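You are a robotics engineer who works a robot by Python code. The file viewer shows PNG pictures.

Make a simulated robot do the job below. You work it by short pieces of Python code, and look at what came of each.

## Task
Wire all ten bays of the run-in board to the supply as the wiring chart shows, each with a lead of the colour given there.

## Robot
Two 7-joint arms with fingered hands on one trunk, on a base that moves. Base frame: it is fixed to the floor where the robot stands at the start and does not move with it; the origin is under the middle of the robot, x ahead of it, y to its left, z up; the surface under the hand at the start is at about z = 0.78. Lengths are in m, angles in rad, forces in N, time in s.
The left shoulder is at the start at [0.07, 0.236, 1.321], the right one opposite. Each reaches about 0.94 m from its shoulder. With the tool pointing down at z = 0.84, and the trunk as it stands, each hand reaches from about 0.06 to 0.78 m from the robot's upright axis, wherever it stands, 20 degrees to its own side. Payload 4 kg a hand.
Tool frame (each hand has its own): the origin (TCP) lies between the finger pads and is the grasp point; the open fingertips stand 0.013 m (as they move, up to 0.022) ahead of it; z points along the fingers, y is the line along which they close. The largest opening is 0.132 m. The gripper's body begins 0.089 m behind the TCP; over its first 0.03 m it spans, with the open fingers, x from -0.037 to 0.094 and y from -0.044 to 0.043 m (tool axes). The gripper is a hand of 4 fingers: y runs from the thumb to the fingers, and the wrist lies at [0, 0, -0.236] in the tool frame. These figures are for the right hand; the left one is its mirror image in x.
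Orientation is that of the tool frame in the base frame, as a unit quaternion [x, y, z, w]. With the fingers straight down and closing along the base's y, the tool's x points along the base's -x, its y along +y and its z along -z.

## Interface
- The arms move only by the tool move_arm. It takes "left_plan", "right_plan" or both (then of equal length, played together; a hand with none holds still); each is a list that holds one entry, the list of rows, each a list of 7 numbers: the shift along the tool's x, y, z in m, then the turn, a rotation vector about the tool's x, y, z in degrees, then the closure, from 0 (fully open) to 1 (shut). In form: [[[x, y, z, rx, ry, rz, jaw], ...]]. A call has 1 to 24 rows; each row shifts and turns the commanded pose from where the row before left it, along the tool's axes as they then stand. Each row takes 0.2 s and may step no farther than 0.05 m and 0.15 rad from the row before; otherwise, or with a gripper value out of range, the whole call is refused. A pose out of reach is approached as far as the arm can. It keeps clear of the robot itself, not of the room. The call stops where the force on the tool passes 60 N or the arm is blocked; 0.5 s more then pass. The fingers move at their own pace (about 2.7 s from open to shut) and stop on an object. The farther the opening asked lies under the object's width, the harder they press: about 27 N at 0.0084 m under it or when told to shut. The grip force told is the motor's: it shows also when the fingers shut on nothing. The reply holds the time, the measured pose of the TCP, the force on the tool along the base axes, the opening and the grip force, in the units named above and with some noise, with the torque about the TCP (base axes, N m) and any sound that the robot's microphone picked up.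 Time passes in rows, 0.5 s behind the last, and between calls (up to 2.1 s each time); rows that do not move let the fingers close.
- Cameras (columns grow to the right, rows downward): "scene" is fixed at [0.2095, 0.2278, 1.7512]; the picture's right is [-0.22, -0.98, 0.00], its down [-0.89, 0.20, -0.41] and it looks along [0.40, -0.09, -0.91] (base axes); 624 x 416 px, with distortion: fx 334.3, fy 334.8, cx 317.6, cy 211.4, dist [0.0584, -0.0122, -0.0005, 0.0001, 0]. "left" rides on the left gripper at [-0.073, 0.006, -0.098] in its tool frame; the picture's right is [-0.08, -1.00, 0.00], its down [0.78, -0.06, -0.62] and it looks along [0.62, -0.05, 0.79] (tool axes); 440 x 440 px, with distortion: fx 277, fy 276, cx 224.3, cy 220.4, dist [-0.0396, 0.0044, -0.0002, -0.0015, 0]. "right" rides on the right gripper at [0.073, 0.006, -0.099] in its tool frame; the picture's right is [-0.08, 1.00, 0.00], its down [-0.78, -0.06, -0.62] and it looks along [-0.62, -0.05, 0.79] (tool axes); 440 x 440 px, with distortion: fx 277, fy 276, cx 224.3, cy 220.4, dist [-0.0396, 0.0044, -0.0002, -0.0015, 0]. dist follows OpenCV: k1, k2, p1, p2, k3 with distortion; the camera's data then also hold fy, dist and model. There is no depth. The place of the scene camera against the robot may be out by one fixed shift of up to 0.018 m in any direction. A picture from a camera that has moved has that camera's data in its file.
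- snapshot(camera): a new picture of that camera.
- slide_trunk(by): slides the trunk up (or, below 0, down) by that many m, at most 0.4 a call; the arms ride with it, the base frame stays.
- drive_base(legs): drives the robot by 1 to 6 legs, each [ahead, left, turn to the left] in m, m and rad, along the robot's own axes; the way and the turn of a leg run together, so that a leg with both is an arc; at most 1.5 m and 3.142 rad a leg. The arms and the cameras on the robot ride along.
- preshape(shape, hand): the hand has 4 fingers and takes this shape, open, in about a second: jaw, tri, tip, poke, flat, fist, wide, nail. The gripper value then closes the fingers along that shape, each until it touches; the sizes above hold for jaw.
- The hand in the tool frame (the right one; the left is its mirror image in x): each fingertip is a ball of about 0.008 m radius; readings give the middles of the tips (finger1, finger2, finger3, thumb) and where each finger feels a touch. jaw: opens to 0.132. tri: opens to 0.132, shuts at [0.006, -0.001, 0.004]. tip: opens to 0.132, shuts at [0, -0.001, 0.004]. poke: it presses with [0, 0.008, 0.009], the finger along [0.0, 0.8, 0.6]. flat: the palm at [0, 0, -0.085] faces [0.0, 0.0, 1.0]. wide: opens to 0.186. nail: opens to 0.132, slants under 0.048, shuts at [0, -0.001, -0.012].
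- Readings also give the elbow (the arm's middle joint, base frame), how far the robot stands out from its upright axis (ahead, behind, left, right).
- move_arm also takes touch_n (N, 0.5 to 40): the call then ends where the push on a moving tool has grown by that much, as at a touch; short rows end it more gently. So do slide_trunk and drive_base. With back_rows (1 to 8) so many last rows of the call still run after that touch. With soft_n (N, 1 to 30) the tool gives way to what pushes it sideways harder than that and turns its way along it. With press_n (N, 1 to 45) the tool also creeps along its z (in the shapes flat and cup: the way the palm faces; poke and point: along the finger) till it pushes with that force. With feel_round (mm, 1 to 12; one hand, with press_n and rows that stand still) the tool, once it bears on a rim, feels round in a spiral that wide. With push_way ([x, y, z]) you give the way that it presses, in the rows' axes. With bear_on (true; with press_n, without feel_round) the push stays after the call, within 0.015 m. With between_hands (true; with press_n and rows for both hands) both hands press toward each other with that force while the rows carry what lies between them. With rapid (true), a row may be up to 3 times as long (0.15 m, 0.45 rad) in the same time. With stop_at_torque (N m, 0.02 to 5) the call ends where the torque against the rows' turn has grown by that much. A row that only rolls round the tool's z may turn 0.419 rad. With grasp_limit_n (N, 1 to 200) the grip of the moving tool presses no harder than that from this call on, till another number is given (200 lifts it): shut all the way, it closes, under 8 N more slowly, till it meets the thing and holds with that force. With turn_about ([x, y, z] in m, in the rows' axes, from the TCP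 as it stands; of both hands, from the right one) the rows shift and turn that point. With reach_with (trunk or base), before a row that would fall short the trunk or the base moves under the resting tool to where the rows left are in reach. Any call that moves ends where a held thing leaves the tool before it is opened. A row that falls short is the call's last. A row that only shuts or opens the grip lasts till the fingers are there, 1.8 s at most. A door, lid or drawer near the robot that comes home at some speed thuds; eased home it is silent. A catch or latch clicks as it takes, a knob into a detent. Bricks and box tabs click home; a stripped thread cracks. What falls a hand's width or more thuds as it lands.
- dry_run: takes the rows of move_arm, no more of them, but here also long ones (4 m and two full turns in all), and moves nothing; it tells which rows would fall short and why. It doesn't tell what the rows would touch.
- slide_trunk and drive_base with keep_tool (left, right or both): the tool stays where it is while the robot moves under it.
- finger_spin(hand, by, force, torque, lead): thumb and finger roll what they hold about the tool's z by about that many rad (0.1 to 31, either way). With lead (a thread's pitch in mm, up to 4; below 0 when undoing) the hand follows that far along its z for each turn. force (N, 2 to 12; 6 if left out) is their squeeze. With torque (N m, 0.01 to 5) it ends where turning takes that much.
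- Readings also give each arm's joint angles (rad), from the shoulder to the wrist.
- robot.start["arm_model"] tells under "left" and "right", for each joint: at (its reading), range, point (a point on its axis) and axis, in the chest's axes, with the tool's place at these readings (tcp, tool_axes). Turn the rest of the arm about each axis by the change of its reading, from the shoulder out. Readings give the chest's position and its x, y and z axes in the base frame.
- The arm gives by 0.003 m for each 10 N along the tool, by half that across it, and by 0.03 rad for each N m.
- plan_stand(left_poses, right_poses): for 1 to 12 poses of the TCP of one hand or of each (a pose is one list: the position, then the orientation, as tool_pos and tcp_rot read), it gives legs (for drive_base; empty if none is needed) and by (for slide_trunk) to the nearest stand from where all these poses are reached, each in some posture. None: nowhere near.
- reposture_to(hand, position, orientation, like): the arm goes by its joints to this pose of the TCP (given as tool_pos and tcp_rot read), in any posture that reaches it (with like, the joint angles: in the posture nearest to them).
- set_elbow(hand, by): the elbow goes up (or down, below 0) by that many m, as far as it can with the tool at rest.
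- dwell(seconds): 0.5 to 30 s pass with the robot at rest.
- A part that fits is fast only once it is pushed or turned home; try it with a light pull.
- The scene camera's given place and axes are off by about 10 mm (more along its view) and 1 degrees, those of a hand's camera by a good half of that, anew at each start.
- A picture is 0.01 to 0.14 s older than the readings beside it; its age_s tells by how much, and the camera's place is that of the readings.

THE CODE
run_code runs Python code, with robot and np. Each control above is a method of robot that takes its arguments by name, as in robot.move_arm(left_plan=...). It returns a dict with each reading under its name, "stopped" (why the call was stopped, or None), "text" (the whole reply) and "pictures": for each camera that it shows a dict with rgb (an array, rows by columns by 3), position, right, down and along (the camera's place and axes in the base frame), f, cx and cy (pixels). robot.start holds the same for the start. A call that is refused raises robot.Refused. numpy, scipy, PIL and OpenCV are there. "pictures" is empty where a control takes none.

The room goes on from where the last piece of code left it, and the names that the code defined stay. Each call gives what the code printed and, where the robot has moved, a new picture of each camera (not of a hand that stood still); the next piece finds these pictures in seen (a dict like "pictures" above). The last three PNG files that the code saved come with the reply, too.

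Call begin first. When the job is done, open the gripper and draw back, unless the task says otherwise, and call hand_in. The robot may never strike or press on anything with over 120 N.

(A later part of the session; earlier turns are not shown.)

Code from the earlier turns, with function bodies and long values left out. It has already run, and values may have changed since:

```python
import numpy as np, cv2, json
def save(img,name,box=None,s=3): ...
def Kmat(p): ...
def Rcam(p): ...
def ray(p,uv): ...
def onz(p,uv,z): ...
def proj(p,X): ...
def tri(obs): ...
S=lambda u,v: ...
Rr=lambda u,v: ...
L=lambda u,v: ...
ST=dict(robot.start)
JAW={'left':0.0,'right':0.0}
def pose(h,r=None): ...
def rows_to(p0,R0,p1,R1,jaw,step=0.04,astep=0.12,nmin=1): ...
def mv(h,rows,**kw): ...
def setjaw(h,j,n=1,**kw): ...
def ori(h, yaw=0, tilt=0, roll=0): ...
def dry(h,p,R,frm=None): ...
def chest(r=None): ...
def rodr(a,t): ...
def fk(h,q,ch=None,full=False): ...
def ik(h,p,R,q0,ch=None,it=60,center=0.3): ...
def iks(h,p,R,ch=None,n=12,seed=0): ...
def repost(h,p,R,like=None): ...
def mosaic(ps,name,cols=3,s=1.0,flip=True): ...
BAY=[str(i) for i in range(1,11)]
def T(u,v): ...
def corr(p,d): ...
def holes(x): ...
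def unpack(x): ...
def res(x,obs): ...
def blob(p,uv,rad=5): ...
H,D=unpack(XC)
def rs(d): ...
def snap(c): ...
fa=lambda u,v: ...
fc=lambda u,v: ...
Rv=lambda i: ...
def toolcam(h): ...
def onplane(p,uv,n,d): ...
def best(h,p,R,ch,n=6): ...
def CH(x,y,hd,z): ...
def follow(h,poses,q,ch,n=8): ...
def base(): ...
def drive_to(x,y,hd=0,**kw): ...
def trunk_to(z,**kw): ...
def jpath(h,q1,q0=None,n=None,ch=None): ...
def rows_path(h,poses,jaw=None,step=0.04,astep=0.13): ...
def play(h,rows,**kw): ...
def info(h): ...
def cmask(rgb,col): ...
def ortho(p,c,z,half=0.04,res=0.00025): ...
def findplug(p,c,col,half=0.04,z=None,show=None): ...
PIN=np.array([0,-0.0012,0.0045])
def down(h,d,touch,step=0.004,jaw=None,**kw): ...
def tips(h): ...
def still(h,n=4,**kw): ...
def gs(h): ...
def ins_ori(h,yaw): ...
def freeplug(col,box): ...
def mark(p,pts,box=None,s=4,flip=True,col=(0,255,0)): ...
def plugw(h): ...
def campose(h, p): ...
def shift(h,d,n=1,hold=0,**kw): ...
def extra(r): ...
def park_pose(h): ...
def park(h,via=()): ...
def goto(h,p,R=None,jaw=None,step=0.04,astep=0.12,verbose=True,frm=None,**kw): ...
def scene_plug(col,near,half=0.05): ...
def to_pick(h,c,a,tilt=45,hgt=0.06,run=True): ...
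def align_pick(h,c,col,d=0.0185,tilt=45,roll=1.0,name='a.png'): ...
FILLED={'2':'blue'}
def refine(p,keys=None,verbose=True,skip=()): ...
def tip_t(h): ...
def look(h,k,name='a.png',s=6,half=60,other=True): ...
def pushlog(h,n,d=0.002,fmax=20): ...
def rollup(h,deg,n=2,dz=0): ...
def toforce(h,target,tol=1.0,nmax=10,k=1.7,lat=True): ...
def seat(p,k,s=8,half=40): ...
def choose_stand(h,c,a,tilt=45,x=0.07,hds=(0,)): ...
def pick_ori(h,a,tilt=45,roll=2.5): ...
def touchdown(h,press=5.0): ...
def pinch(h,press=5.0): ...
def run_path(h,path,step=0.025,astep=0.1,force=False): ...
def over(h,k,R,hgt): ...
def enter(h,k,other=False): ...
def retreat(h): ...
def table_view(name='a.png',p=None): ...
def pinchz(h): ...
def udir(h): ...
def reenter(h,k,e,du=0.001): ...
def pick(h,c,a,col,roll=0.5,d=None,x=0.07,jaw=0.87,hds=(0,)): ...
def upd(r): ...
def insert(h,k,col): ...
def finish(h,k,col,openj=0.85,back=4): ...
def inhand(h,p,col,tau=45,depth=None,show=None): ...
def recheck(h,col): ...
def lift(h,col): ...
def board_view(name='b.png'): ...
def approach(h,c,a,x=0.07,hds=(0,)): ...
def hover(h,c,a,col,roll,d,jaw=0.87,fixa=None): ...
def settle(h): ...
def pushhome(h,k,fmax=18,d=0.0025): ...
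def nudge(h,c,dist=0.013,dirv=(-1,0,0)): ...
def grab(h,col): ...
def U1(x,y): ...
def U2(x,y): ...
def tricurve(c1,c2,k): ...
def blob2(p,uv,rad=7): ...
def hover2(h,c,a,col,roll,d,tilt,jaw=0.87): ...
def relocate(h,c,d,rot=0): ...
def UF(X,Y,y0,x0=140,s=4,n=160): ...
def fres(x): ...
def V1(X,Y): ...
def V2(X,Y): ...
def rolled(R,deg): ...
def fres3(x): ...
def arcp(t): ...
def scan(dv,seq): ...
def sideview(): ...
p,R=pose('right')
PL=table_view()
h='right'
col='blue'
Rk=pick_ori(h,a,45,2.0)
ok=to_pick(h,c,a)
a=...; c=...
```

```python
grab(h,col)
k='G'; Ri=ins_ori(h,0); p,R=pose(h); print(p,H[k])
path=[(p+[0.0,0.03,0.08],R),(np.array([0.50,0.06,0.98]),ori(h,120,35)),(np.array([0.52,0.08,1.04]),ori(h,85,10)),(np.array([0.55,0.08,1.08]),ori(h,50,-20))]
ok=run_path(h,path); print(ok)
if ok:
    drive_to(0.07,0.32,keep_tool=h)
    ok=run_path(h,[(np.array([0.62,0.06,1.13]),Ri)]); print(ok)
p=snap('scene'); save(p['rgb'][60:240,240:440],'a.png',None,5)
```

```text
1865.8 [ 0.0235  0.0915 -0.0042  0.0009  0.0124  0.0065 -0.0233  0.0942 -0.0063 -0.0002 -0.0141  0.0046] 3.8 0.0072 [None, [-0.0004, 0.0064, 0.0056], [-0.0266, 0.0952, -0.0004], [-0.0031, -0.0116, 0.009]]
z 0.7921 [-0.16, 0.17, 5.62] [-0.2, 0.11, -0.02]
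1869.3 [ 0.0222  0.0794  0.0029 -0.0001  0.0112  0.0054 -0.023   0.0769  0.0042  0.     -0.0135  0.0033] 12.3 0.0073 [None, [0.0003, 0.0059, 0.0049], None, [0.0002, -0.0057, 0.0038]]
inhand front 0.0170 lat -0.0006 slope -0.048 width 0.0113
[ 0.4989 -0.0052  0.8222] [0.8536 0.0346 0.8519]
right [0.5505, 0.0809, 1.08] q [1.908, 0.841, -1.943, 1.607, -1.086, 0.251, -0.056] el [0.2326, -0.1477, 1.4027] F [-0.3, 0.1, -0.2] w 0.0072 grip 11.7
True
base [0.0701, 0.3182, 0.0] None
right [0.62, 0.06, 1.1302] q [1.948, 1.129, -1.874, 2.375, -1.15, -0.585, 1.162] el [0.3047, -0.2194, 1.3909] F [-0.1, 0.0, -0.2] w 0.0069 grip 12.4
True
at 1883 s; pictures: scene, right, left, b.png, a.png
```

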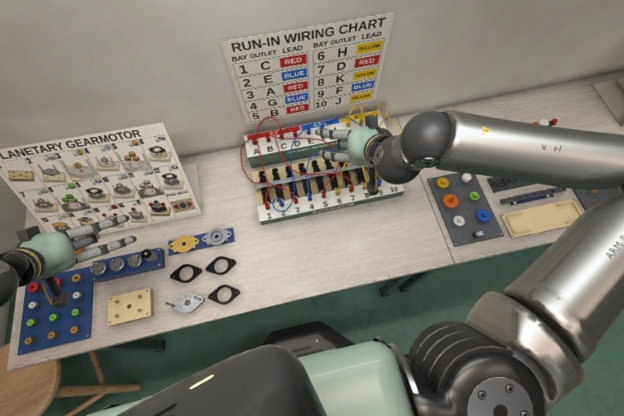

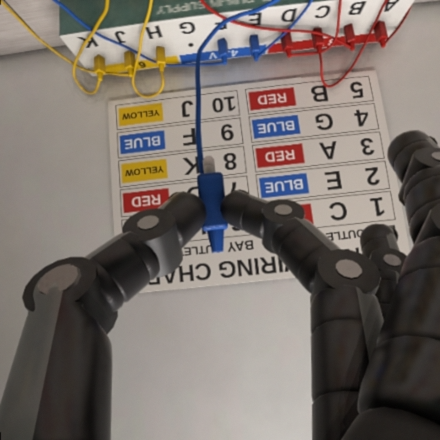

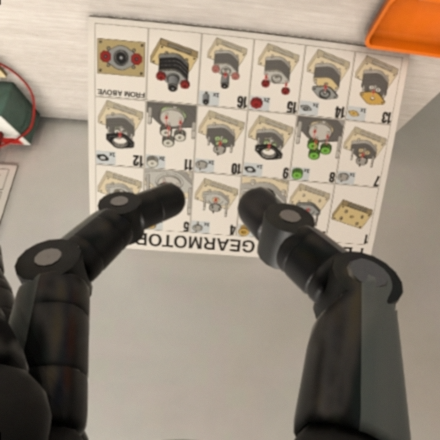

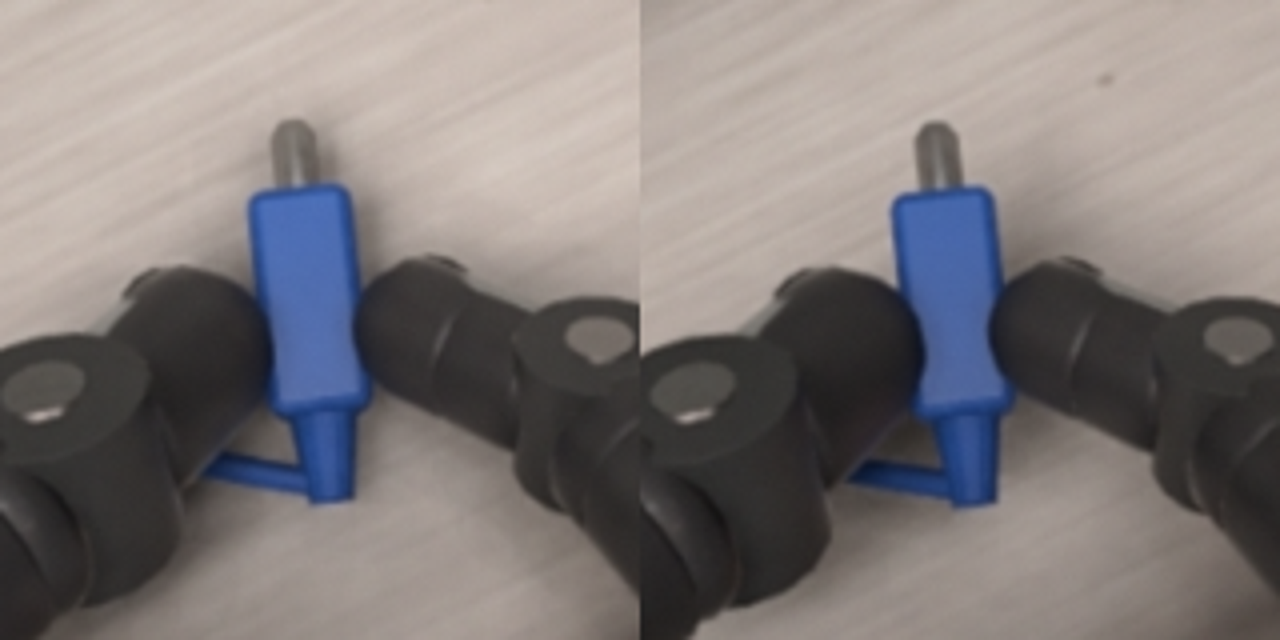

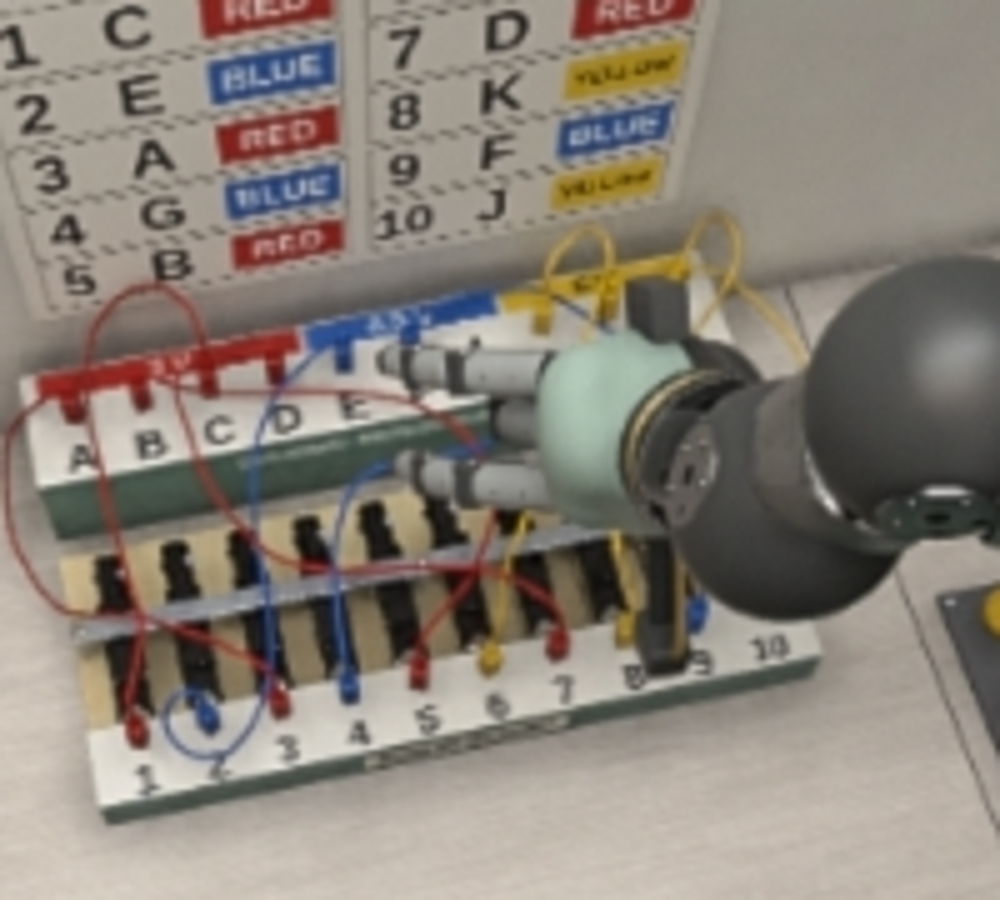

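```python
ims=[]
for P in ([0.76,0.12,1.08],[0.835,0.10,1.01],[0.843,0.06,0.965],over(h,k,Ri,0.045)):
    ok=run_path(h,[(np.array(P),Ri)]); ims.append(snap(h)['rgb'][:330,55:385])
    if not ok: break
save(np.hstack(ims).copy(),'b.png',None,1)
recheck(h,col); look(h,k,s=4,half=90,other=False)
```

```text
right [0.7584, 0.1181, 1.0806] q [1.754, 0.77, -1.894, 1.855, -0.895, -0.59, 0.972] el [0.4052, -0.1373, 1.3758] F [-0.1, -0.6, 0.2] w 0.0069 grip 11.7
right [0.835, 0.1013, 1.0089] q [1.607, 0.67, -1.925, 1.506, -0.639, -0.483, 0.717] el [0.4297, -0.1151, 1.3318] F [-1.0, 1.0, 0.2] w 0.0069 grip 12.0
right [0.8445, 0.0611, 0.9639] q [1.564, 0.693, -2.021, 1.421, -0.478, -0.419, 0.641] el [0.421, -0.1185, 1.3191] F [0.0, -0.7, -1.0] w 0.0065 grip 11.8
right [0.8422, 0.0352, 0.9261] q [1.497, 0.7, -2.04, 1.354, -0.393, -0.396, 0.583] el [0.4201, -0.1229, 1.2991] F [-0.1, 0.7, -0.3] w 0.0065 grip 12.4
inhand front 0.0166 lat -0.0008 slope -0.047 width 0.0107
holes ['G'] shift [-0.0003  0.0001 -0.0004] res 0.04
tip-hole [-0.0039 -0.0002  0.046 ] axis [-0.0053 -0.0055 -1.    ]
at 1889 s; pictures: scene, right, b.png, a.png
```

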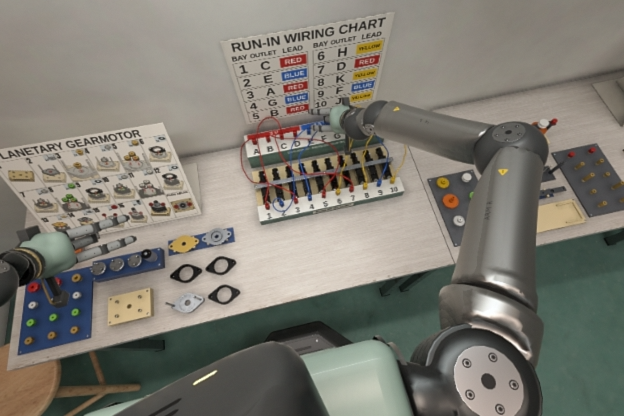

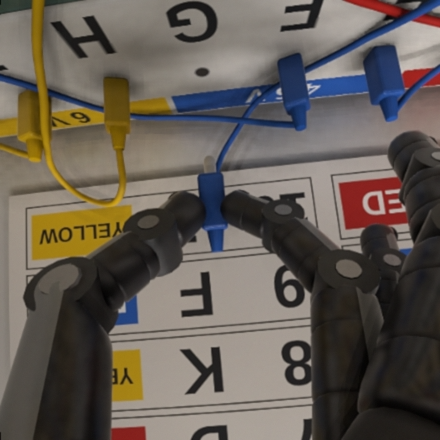

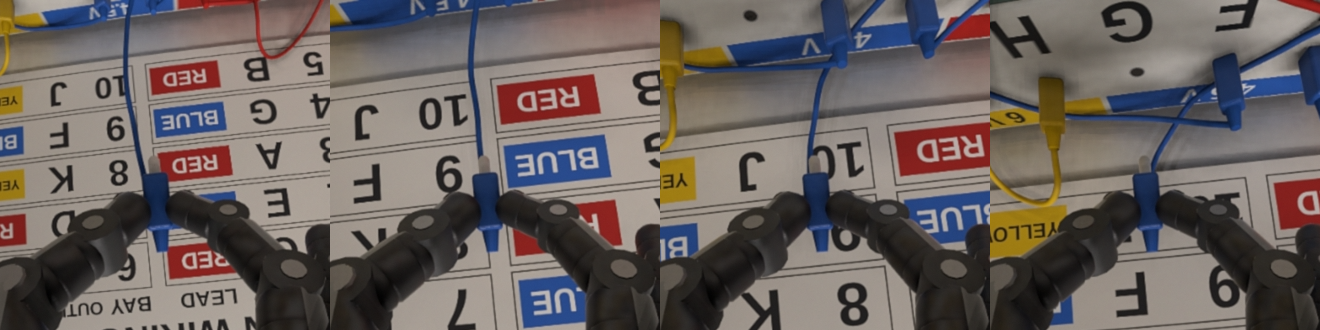

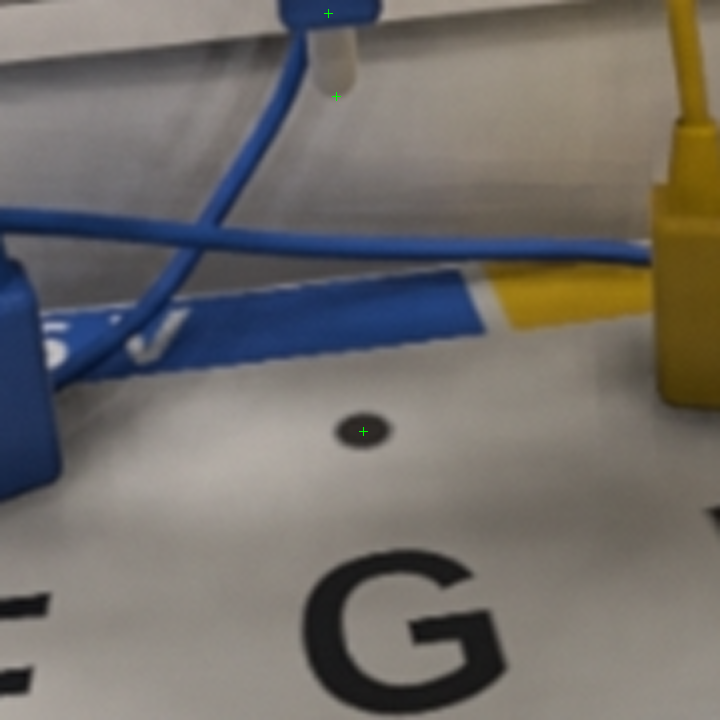

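```python
e,_=look(h,k,None,other=False)
shift(h,-e+[-0.004,0,0.022],4,2); e,_=look(h,k,None,other=False)
shift(h,-e+[-0.003,0,0.007],4,2); e,_=look(h,k,'c.png',s=4,half=90,other=False); print(ST[h+'_mean force'],tips(h))
rollup(h,1.0,2)
e=enter(h,k); print(e)
```

```text
holes ['G'] shift [-0.0003  0.0001 -0.0004] res 0.04
tip-hole [-0.0039 -0.0002  0.046 ] axis [-0.0053 -0.0055 -1.    ]
holes ['G'] shift [-0.0004  0.0002 -0.0008] res 0.06
tip-hole [-0.0022  0.0002  0.0236] axis [-0.0063 -0.0059 -1.    ]
holes ['G'] shift [-0.0001 -0.0001 -0.0001] res 0.01
tip-hole [-0.0024 -0.0011  0.0061] axis [-0.0036 -0.0046 -1.    ]
[0.05, 0.09, -0.34] [[0.8279 0.1121 0.8726]
 [0.8453 0.0434 0.8854]
 [0.8618 0.1104 0.9042]
 [0.8438 0.0214 0.885 ]]
holes ['G'] shift [-0.0005 -0.0007 -0.0012] res 0.08
tip-hole [-0.003  -0.0003  0.0065] axis [-0.0047  0.0128 -0.9999]
holes ['G'] shift [-0.0005 -0.0006 -0.0013] res 0.08
tip-hole [0.001  0.0001 0.0041] axis [-0.0043  0.0123 -0.9999]
holes ['G'] shift [-0.0004  0.0004 -0.0012] res 0.09
tip-hole [-0.0004 -0.0004  0.0036] axis [-0.0035  0.0128 -0.9999]
touch True [-0.61  0.35 -0.14] [None, [0.0004, 0.0062, 0.0054], None, [-0.0002, -0.006, 0.0041]]
no holes seen
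tip-hole [-0.0003 -0.0011 -0.0014] axis [-0.0033  0.0162 -0.9999]
[-0.0003 -0.0011 -0.0014]
at 1898 s; pictures: scene, right, c.png, b.png, a.png
```

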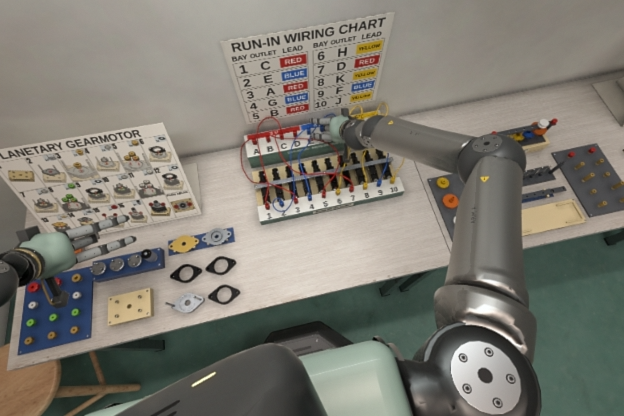

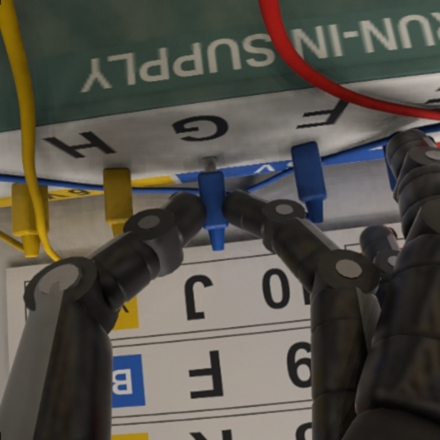

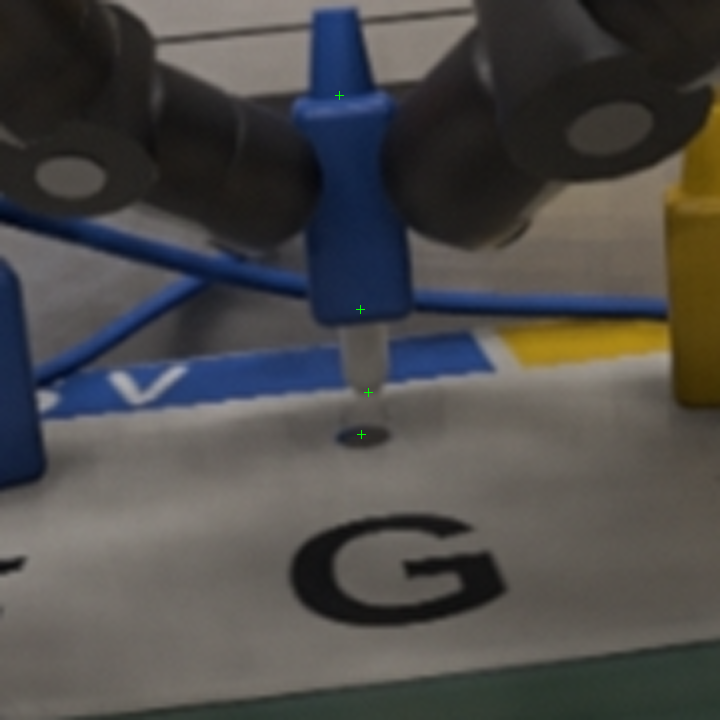

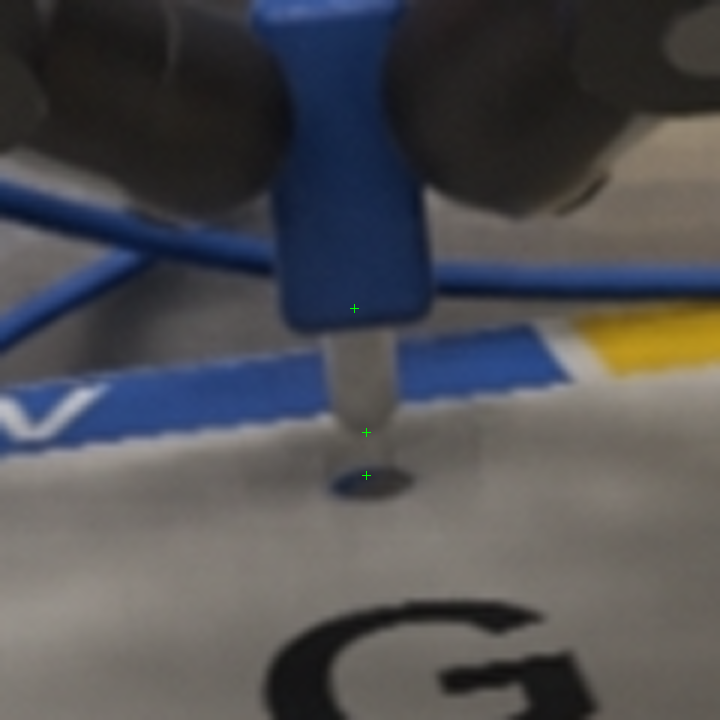

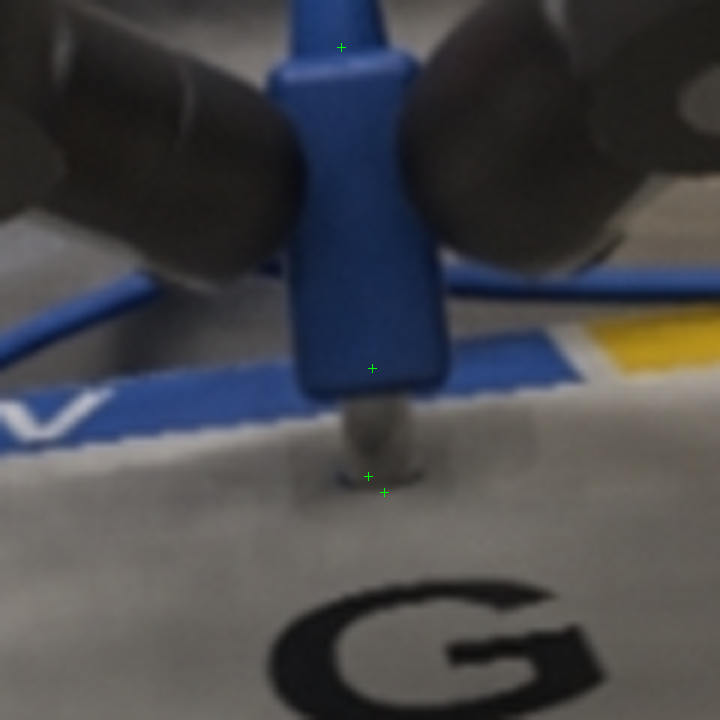

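```python
FILLED[k]=col
e=pushhome(h,k); print(ST.get(h+'_touch'),ST[h+'_ft_torque'])
```

```text
1.5:3/1 1.9:5/2 3.3:8/2 3.8:12/3 7.8:11/3s0.08 8.7:12/4s0.17 roll 9.3:15/6 9.6:17/6s0.04 9.8:21/8s0.05
no holes seen
tip-hole [ 0.001  -0.0003 -0.0107] axis [ 0.0105  0.0507 -0.9987]
[[0.0277, 0.0769, 0.0081], [0.0006, 0.007, 0.0036], None, [0.0, -0.0052, 0.0031]] [0.05, 0.0, -0.02]
at 1907 s; pictures: scene, right, b.png
```

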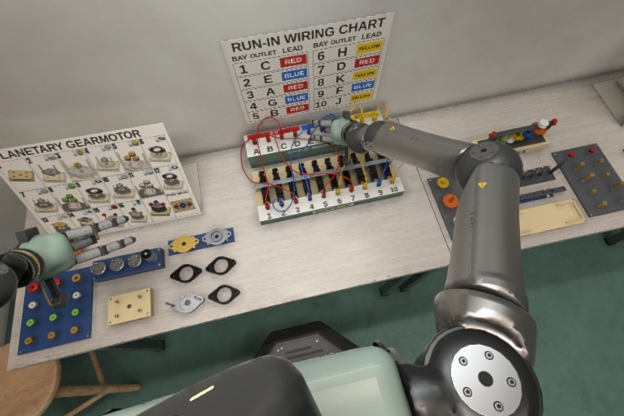

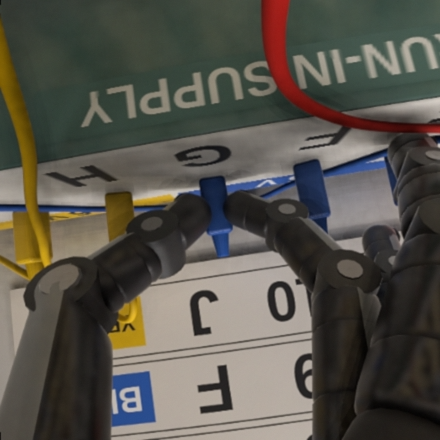

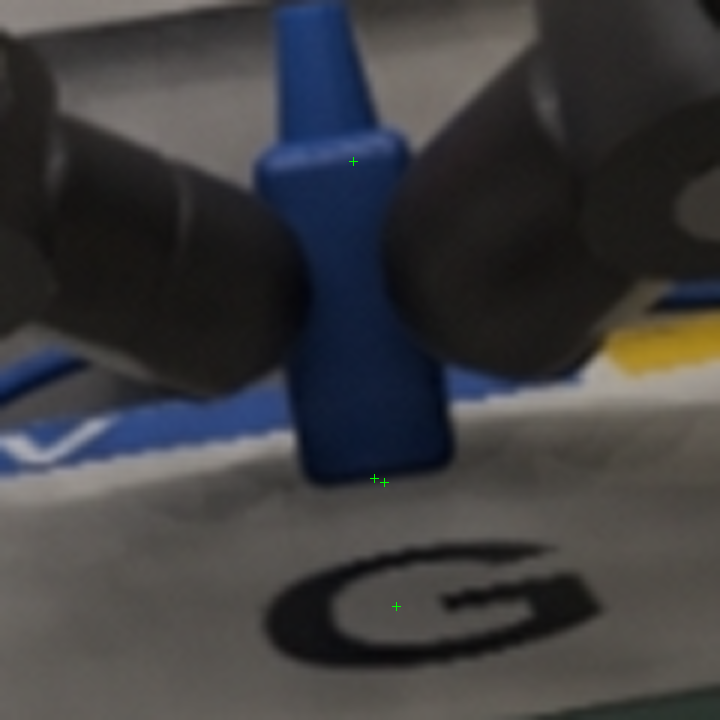

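```python
print(finish(h,k,col,back=0))
for i in range(2):
    r=mv(h,[[0,0,-0.006,0,0,0,JAW[h]]]*5+[[0,0,0,0,0,0,JAW[h]]]*3,touch_n=2.5); print(r['stopped'],r[h+'_mean force'])
    if i==0: p=snap(h); save(p['rgb'][110:260,70:370][::-1,::-1].copy(),'a.png',None,4)
    if r['stopped']: break
```

```text
toforce 0.5 [(0.8713, np.float64(14.0)), (0.872, np.float64(7.0)), (0.8724, np.float64(2.2)), (0.8724, np.float64(2.7)), (0.8724, np.float64(2.5)), (0.8732, np.float64(-0.2))] [ 0.02  0.34 -0.21]
toforce -3 [(0.8733, np.float64(-1.0)), (0.8735, np.float64(-2.3))] [-1.26  1.36 -2.32]
reseat [-3.62, -1.67, 11.08]
toforce 2.5 [(0.8709, np.float64(5.9)), (0.871, np.float64(3.3))] [-1.48  0.1   3.32]
open 0.0208 [-0.28, -0.06, 1.36] HELD
None [0.6, 0.1, 0.3]
no holes seen
True
None [0.13, -0.14, -0.01]
None [-0.35, 0.3, -0.02]
at 1928 s; pictures: scene, right, c.png, a.png
```

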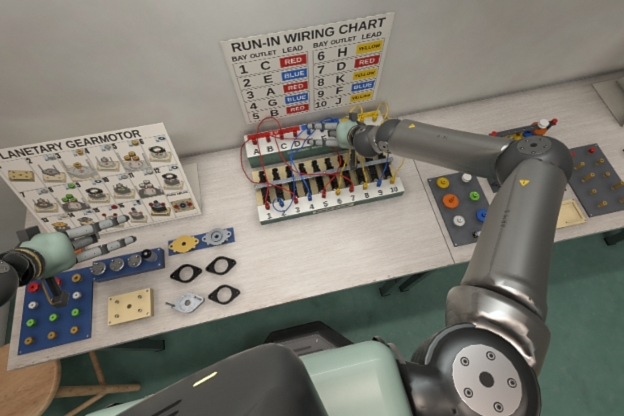

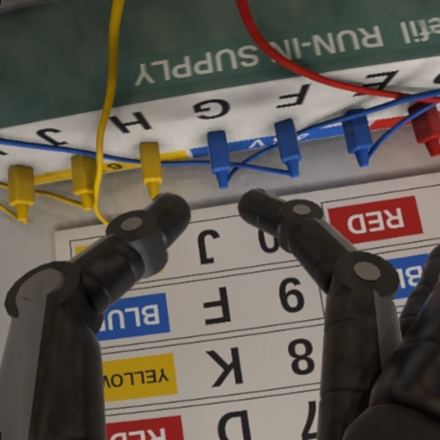

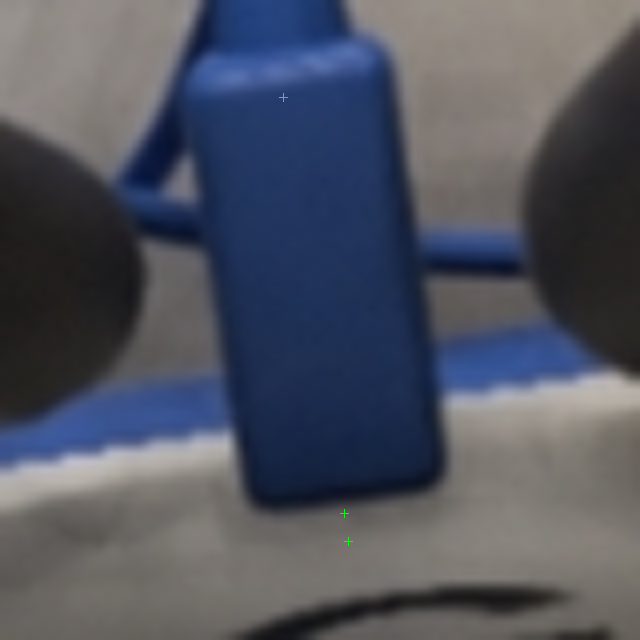

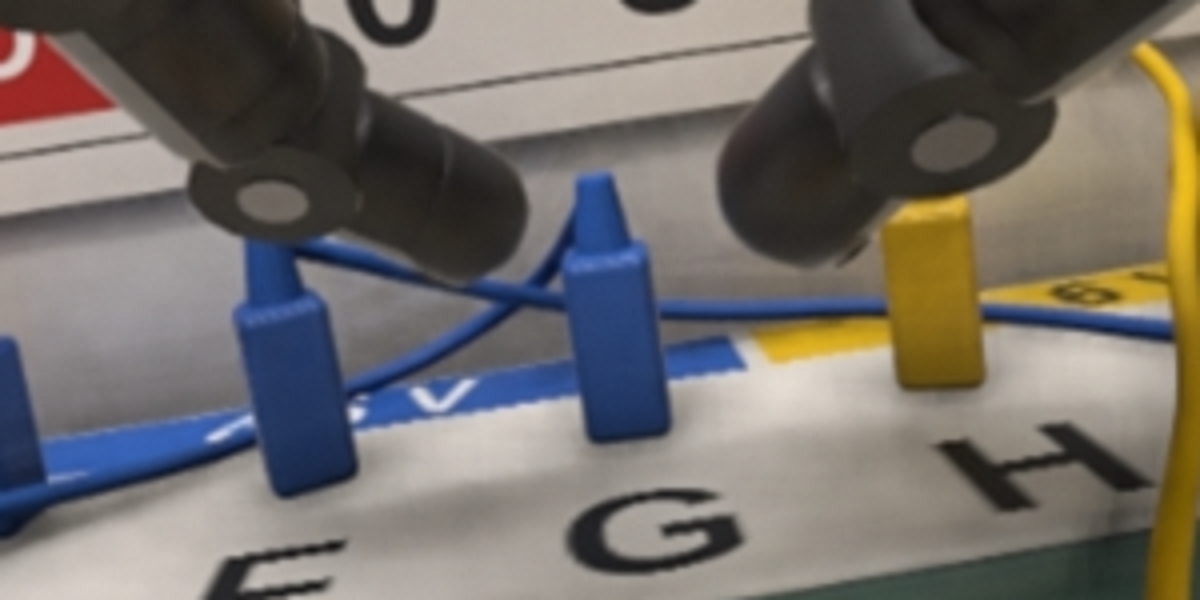

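```python
retreat(h); setjaw(h,0.6,2)
Rv_=ori(h,0,-58); LOW=[]
ok=run_path(h,[(np.array([0.55,0.0,0.95]),Rv_),(np.array([0.575,-0.05,0.842]),Rv_)]); print(tips(h))
if ok:
    for y in (-0.05,0.06,0.16,0.255):
        if y>0.1: drive_to(0.07,y+0.26,keep_tool=h) if False else None
        if not run_path(h,[(np.array([0.575,y,0.842]),Rv_)]): break
        still(h,3); LOW.append(snap(h)); print(LOW[-1]['position'],ST[h+'_mean force'])
def plugcrop(p,k,s=8,w=18,hh=62):
    uv=proj(p,H[k]+[0,0,0.012])[0]; x0,y0=int(round(uv[0]))-w,int(round(uv[1]))-hh//2
    im=mark(p,[H[k]+[-0.0055,0,0],H[k]+[-0.0055,0,0.025]],(x0,y0,x0+2*w,y0+hh),s); cv2.putText(im,k,(5,30),0,1,(255,255,255),2); return im
ims=[]
for k in BAY:
    p=min(LOW,key=lambda p:abs(p['position'][1]-H[k][1])); ims.append(plugcrop(p,k))
save(np.vstack([np.hstack(ims[:5]),np.hstack(ims[5:])]),'a.png',None,1)
```

```text
right [0.5419, -0.0403, 1.0786] q [1.929, 1.524, -1.878, 2.438, -1.192, -0.429, 0.827] el [0.1861, -0.265, 1.34] F [-0.3, 0.3, 0.4] w 0.0207 grip 0.0
right [0.5757, -0.0512, 0.8405] q [0.906, 1.204, -2.128, 1.894, 0.785, -0.599, -0.281] el [0.2463, -0.2343, 1.2263] F [0.2, 0.4, -0.8] w 0.0523 grip 0.2
[[ 0.5533  0.0508  0.8279]
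 [ 0.5792 -0.0175  0.838 ]
 [ 0.5774  0.0502  0.8672]
 [ 0.5783 -0.0874  0.8383]]
right [0.5724, -0.0501, 0.8431] q [0.908, 1.21, -2.126, 1.909, 0.784, -0.613, -0.297] el [0.2414, -0.2342, 1.2269] F [0.6, -1.0, -0.9] w 0.0523 grip 0.0
[ 0.4574 -0.0413  0.8337] [0.29, -0.04, -0.15]
right [0.5767, 0.0613, 0.8409] q [0.838, 0.955, -2.087, 1.953, 0.998, -0.86, -0.52] el [0.2921, -0.1869, 1.1676] F [-0.5, 0.3, 0.9] w 0.0523 grip 0.1
[0.4604 0.0696 0.8317] [0.2, 0.39, 0.06]
right [0.5758, 0.1602, 0.8433] q [0.782, 0.681, -2.059, 1.899, 1.244, -1.025, -0.757] el [0.3314, -0.1181, 1.1143] F [0.3, 0.2, 1.2] w 0.0523 grip 0.0
[0.4571 0.1695 0.8321] [-0.2, -0.2, -0.27]
right [0.5732, 0.2562, 0.8391] q [0.546, 0.424, -1.78, 1.758, 1.361, -1.009, -1.101] el [0.3026, -0.0351, 1.0464] F [-0.4, 0.4, 0.7] w 0.0523 grip 0.0
[0.4559 0.2645 0.8282] [0.3, -0.16, -0.18]
at 1942 s; pictures: scene, right, a.png
```

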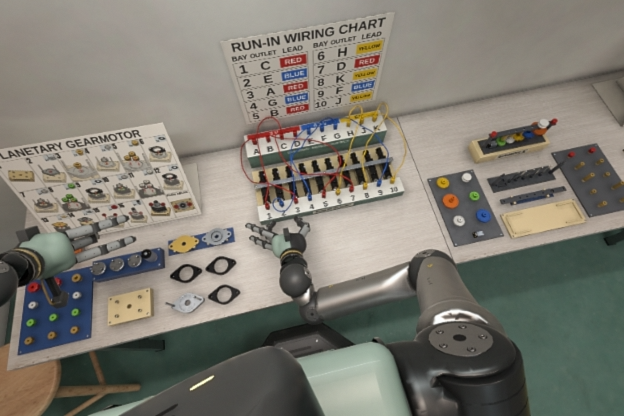

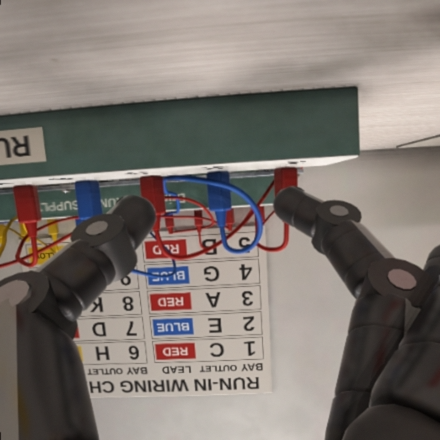

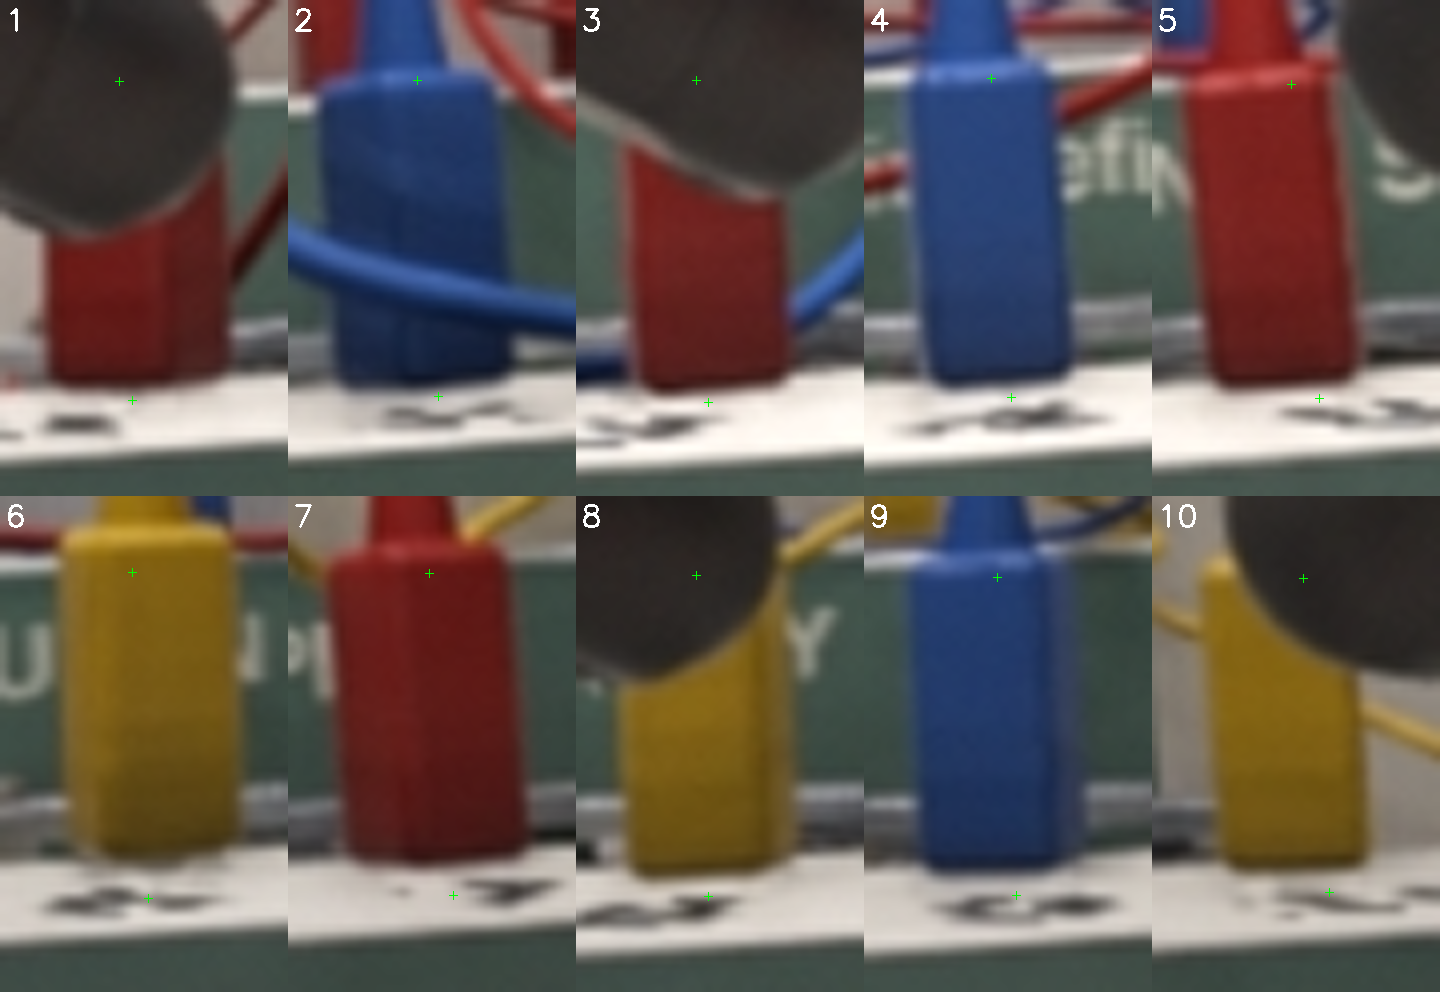

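```python
run_path(h,[(np.array([0.55,0.22,0.92]),Rv_),(np.array([0.54,0.05,1.0]),ori(h,0,-45))])
setjaw(h,0.87,2); drive_to(0.06,0.44,keep_tool=h)
k='6'; Rg=rolled(ori(h,22,-45),2.5); zt=Rg.apply([0,0,1]); Pg=H[k]+[0,-0.001,0.036]
ok=run_path(h,[(Pg-Rg.apply(PIN)-zt*0.10,Rg),(Pg-Rg.apply(PIN)-zt*0.028,Rg)]); still(h,3)
p4=snap(h); pc,Rc=campose(h,p4); print(Pg-(pc+Rc.apply(PIN)),ST[h+'_mean force'])
save(mark(p4,[H[k],H[k]+[0,0,0.025],Pg,H['5']+[0,0,0.025],H['7']+[0,0,0.025]],(120,100,320,300),4),'a.png',None,1)
```

```text
right [0.542, 0.0765, 0.9884] q [-0.29, 0.112, 0.194, 2.463, -0.834, -1.264, -0.75] el [0.0683, 0.0365, 0.992] F [0.2, -0.2, 0.0] w 0.0523 grip 0.0
base [0.06, 0.4395, 0.001] None
right [0.6148, 0.0679, 0.8755] q [-0.08, 0.539, 0.312, 1.726, -1.077, -0.496, -0.857] el [0.1359, 0.0146, 1.0383] F [-0.6, -0.2, -0.5] w 0.0178 grip 0.1
[ 0.0201  0.0097 -0.0205] [0.07, 0.43, 0.17]
at 1954 s; pictures: scene, right, left, a.png
```

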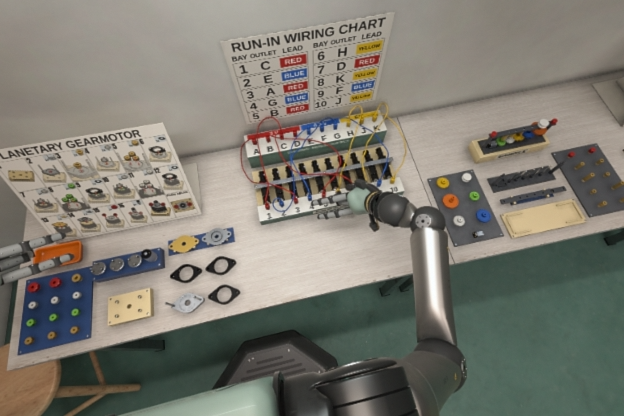

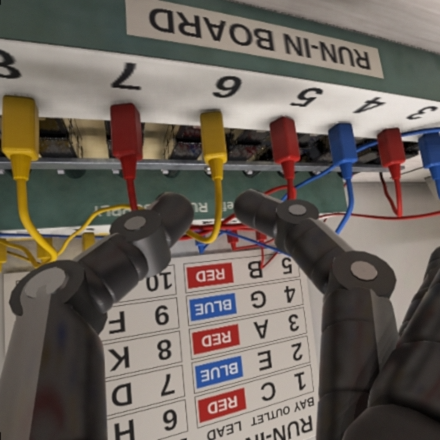

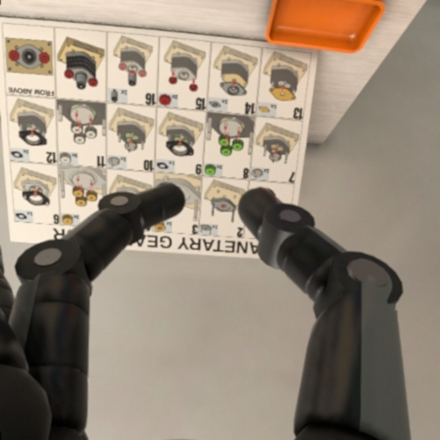

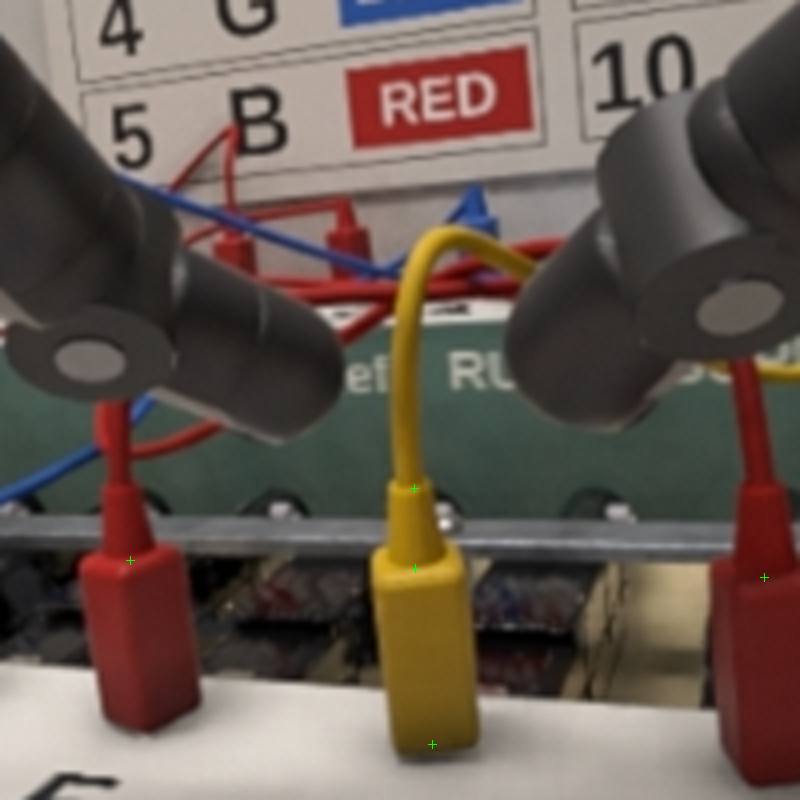

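```python
r=shift(h,Pg+[0,0,0.001]-(pc+Rc.apply(PIN)),6,2,touch_n=2.5); print(r['stopped'],r[h+'_mean force'])
p4=snap(h); pc,Rc=campose(h,p4); print(Pg-(pc+Rc.apply(PIN)))
setjaw(h,1.0,4,grasp_limit_n=8); gs(h); print(ST[h+'_mean force'])
p5=snap(h)
save(np.hstack([p['rgb'][110:270,135:295][::-1,::-1] for p in (p4,p5)]).copy(),'a.png',None,4)
```

```text
None [-0.37, -0.02, 0.41]
[-0.0001 -0.0026 -0.0014]
1958.1 [ 0.0229  0.0877 -0.0023 -0.0005  0.0082  0.0044 -0.0224  0.0868 -0.0021 -0.0003 -0.0085  0.0044] 7.7 0.0002 [None, [0.0031, 0.0025, 0.003], None, [0.0031, -0.0015, 0.0036]]
[0.08, 0.08, 0.22]
at 1958 s; pictures: scene, right, a.png
```

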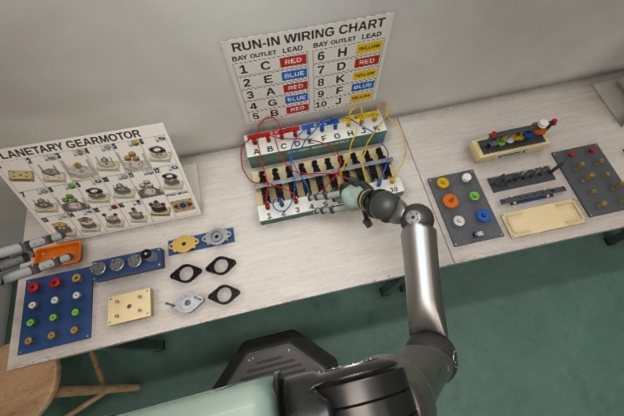

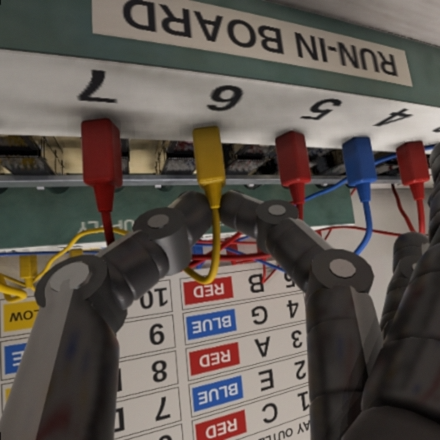

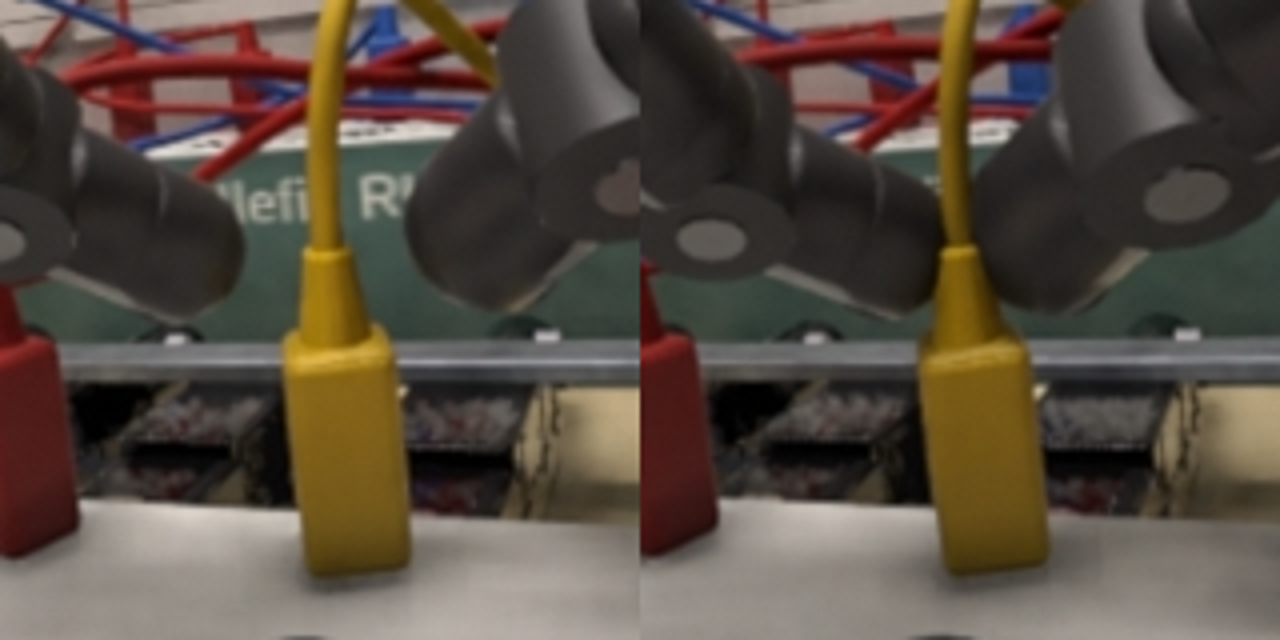

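```python
R=pose(h)[1]; yv=R.apply([0,1,0]); yv[2]=0; yv/=np.linalg.norm(yv); fv=np.array([yv[1],-yv[0],0])
setjaw(h,0.92,2); shift(h,-fv*0.0032+[0,0,-0.001],2,2); setjaw(h,1.0,4,grasp_limit_n=10); gs(h); F=still(h,3); print(F)
z0=pose(h)[0][2]; ims=[snap(h)]
for i in range(10):
    dl=np.clip(F[:2]*0.00015,-0.0005,0.0005)
    r=shift(h,[dl[0],dl[1],-0.002],1,3); F=np.array(r[h+'_mean force']); dz=(z0-r[h+'_tool_pos'][2])*1000
    print('%.1f'%dz,'f %.1f y %.1f z %.1f'%(F@fv,F@yv,F[2]),r[h+'_width'],r.get(h+'_touch'),r['stopped'])
    if r['stopped'] or F[2]>16 or dz>8 or abs(F@fv)>7: break
ims.append(snap(h))
save(np.hstack([p['rgb'][110:270,135:295][::-1,::-1] for p in ims]).copy(),'a.png',None,4)
```

```text
1962.1 [ 0.0233  0.0877 -0.001  -0.0001  0.0079  0.0049 -0.0226  0.0856 -0.0005  0.0003 -0.01    0.004 ] 10.1 0.0 [None, [-0.0002, 0.0033, 0.0057], None, [0.0007, -0.0037, 0.0049]]
[ 0.94  0.02 -0.23]
0.2 f 0.2 y -0.6 z 1.4 0.0 [None, [0.0005, 0.0029, 0.0063], None, [0.0012, -0.0026, 0.0047]] None
0.9 f 0.4 y -0.6 z 5.0 0.0 [None, [-0.0003, 0.0028, 0.0055], None, [0.0006, -0.0025, 0.0043]] None
1.2 f -0.4 y -0.3 z 7.4 0.0 [None, [0.0003, 0.0032, 0.0057], None, [0.0009, -0.0035, 0.005]] None
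1.6 f -0.1 y -0.1 z 9.2 0.0 [None, [0.0004, 0.0026, 0.0058], None, [0.0007, -0.0026, 0.0047]] None
2.1 f 0.1 y -0.2 z 12.2 0.0 [None, [-0.0003, 0.003, 0.0048], None, [0.0013, -0.0021, 0.0047]] None
2.4 f 0.4 y -0.9 z 13.8 0.0 [None, [0.0001, 0.0032, 0.0051], None, [0.0011, -0.0028, 0.0053]] None
4.4 f 1.4 y -0.6 z 15.8 0.0006 [None, [0.0009, 0.0044, 0.006], None, [0.0009, -0.0017, 0.004]] None
4.3 f 1.0 y -1.4 z 18.1 0.0006 [None, [0.0011, 0.0041, 0.0055], None, [0.001, -0.0024, 0.0047]] None
at 1970 s; pictures: scene, right, a.png
```

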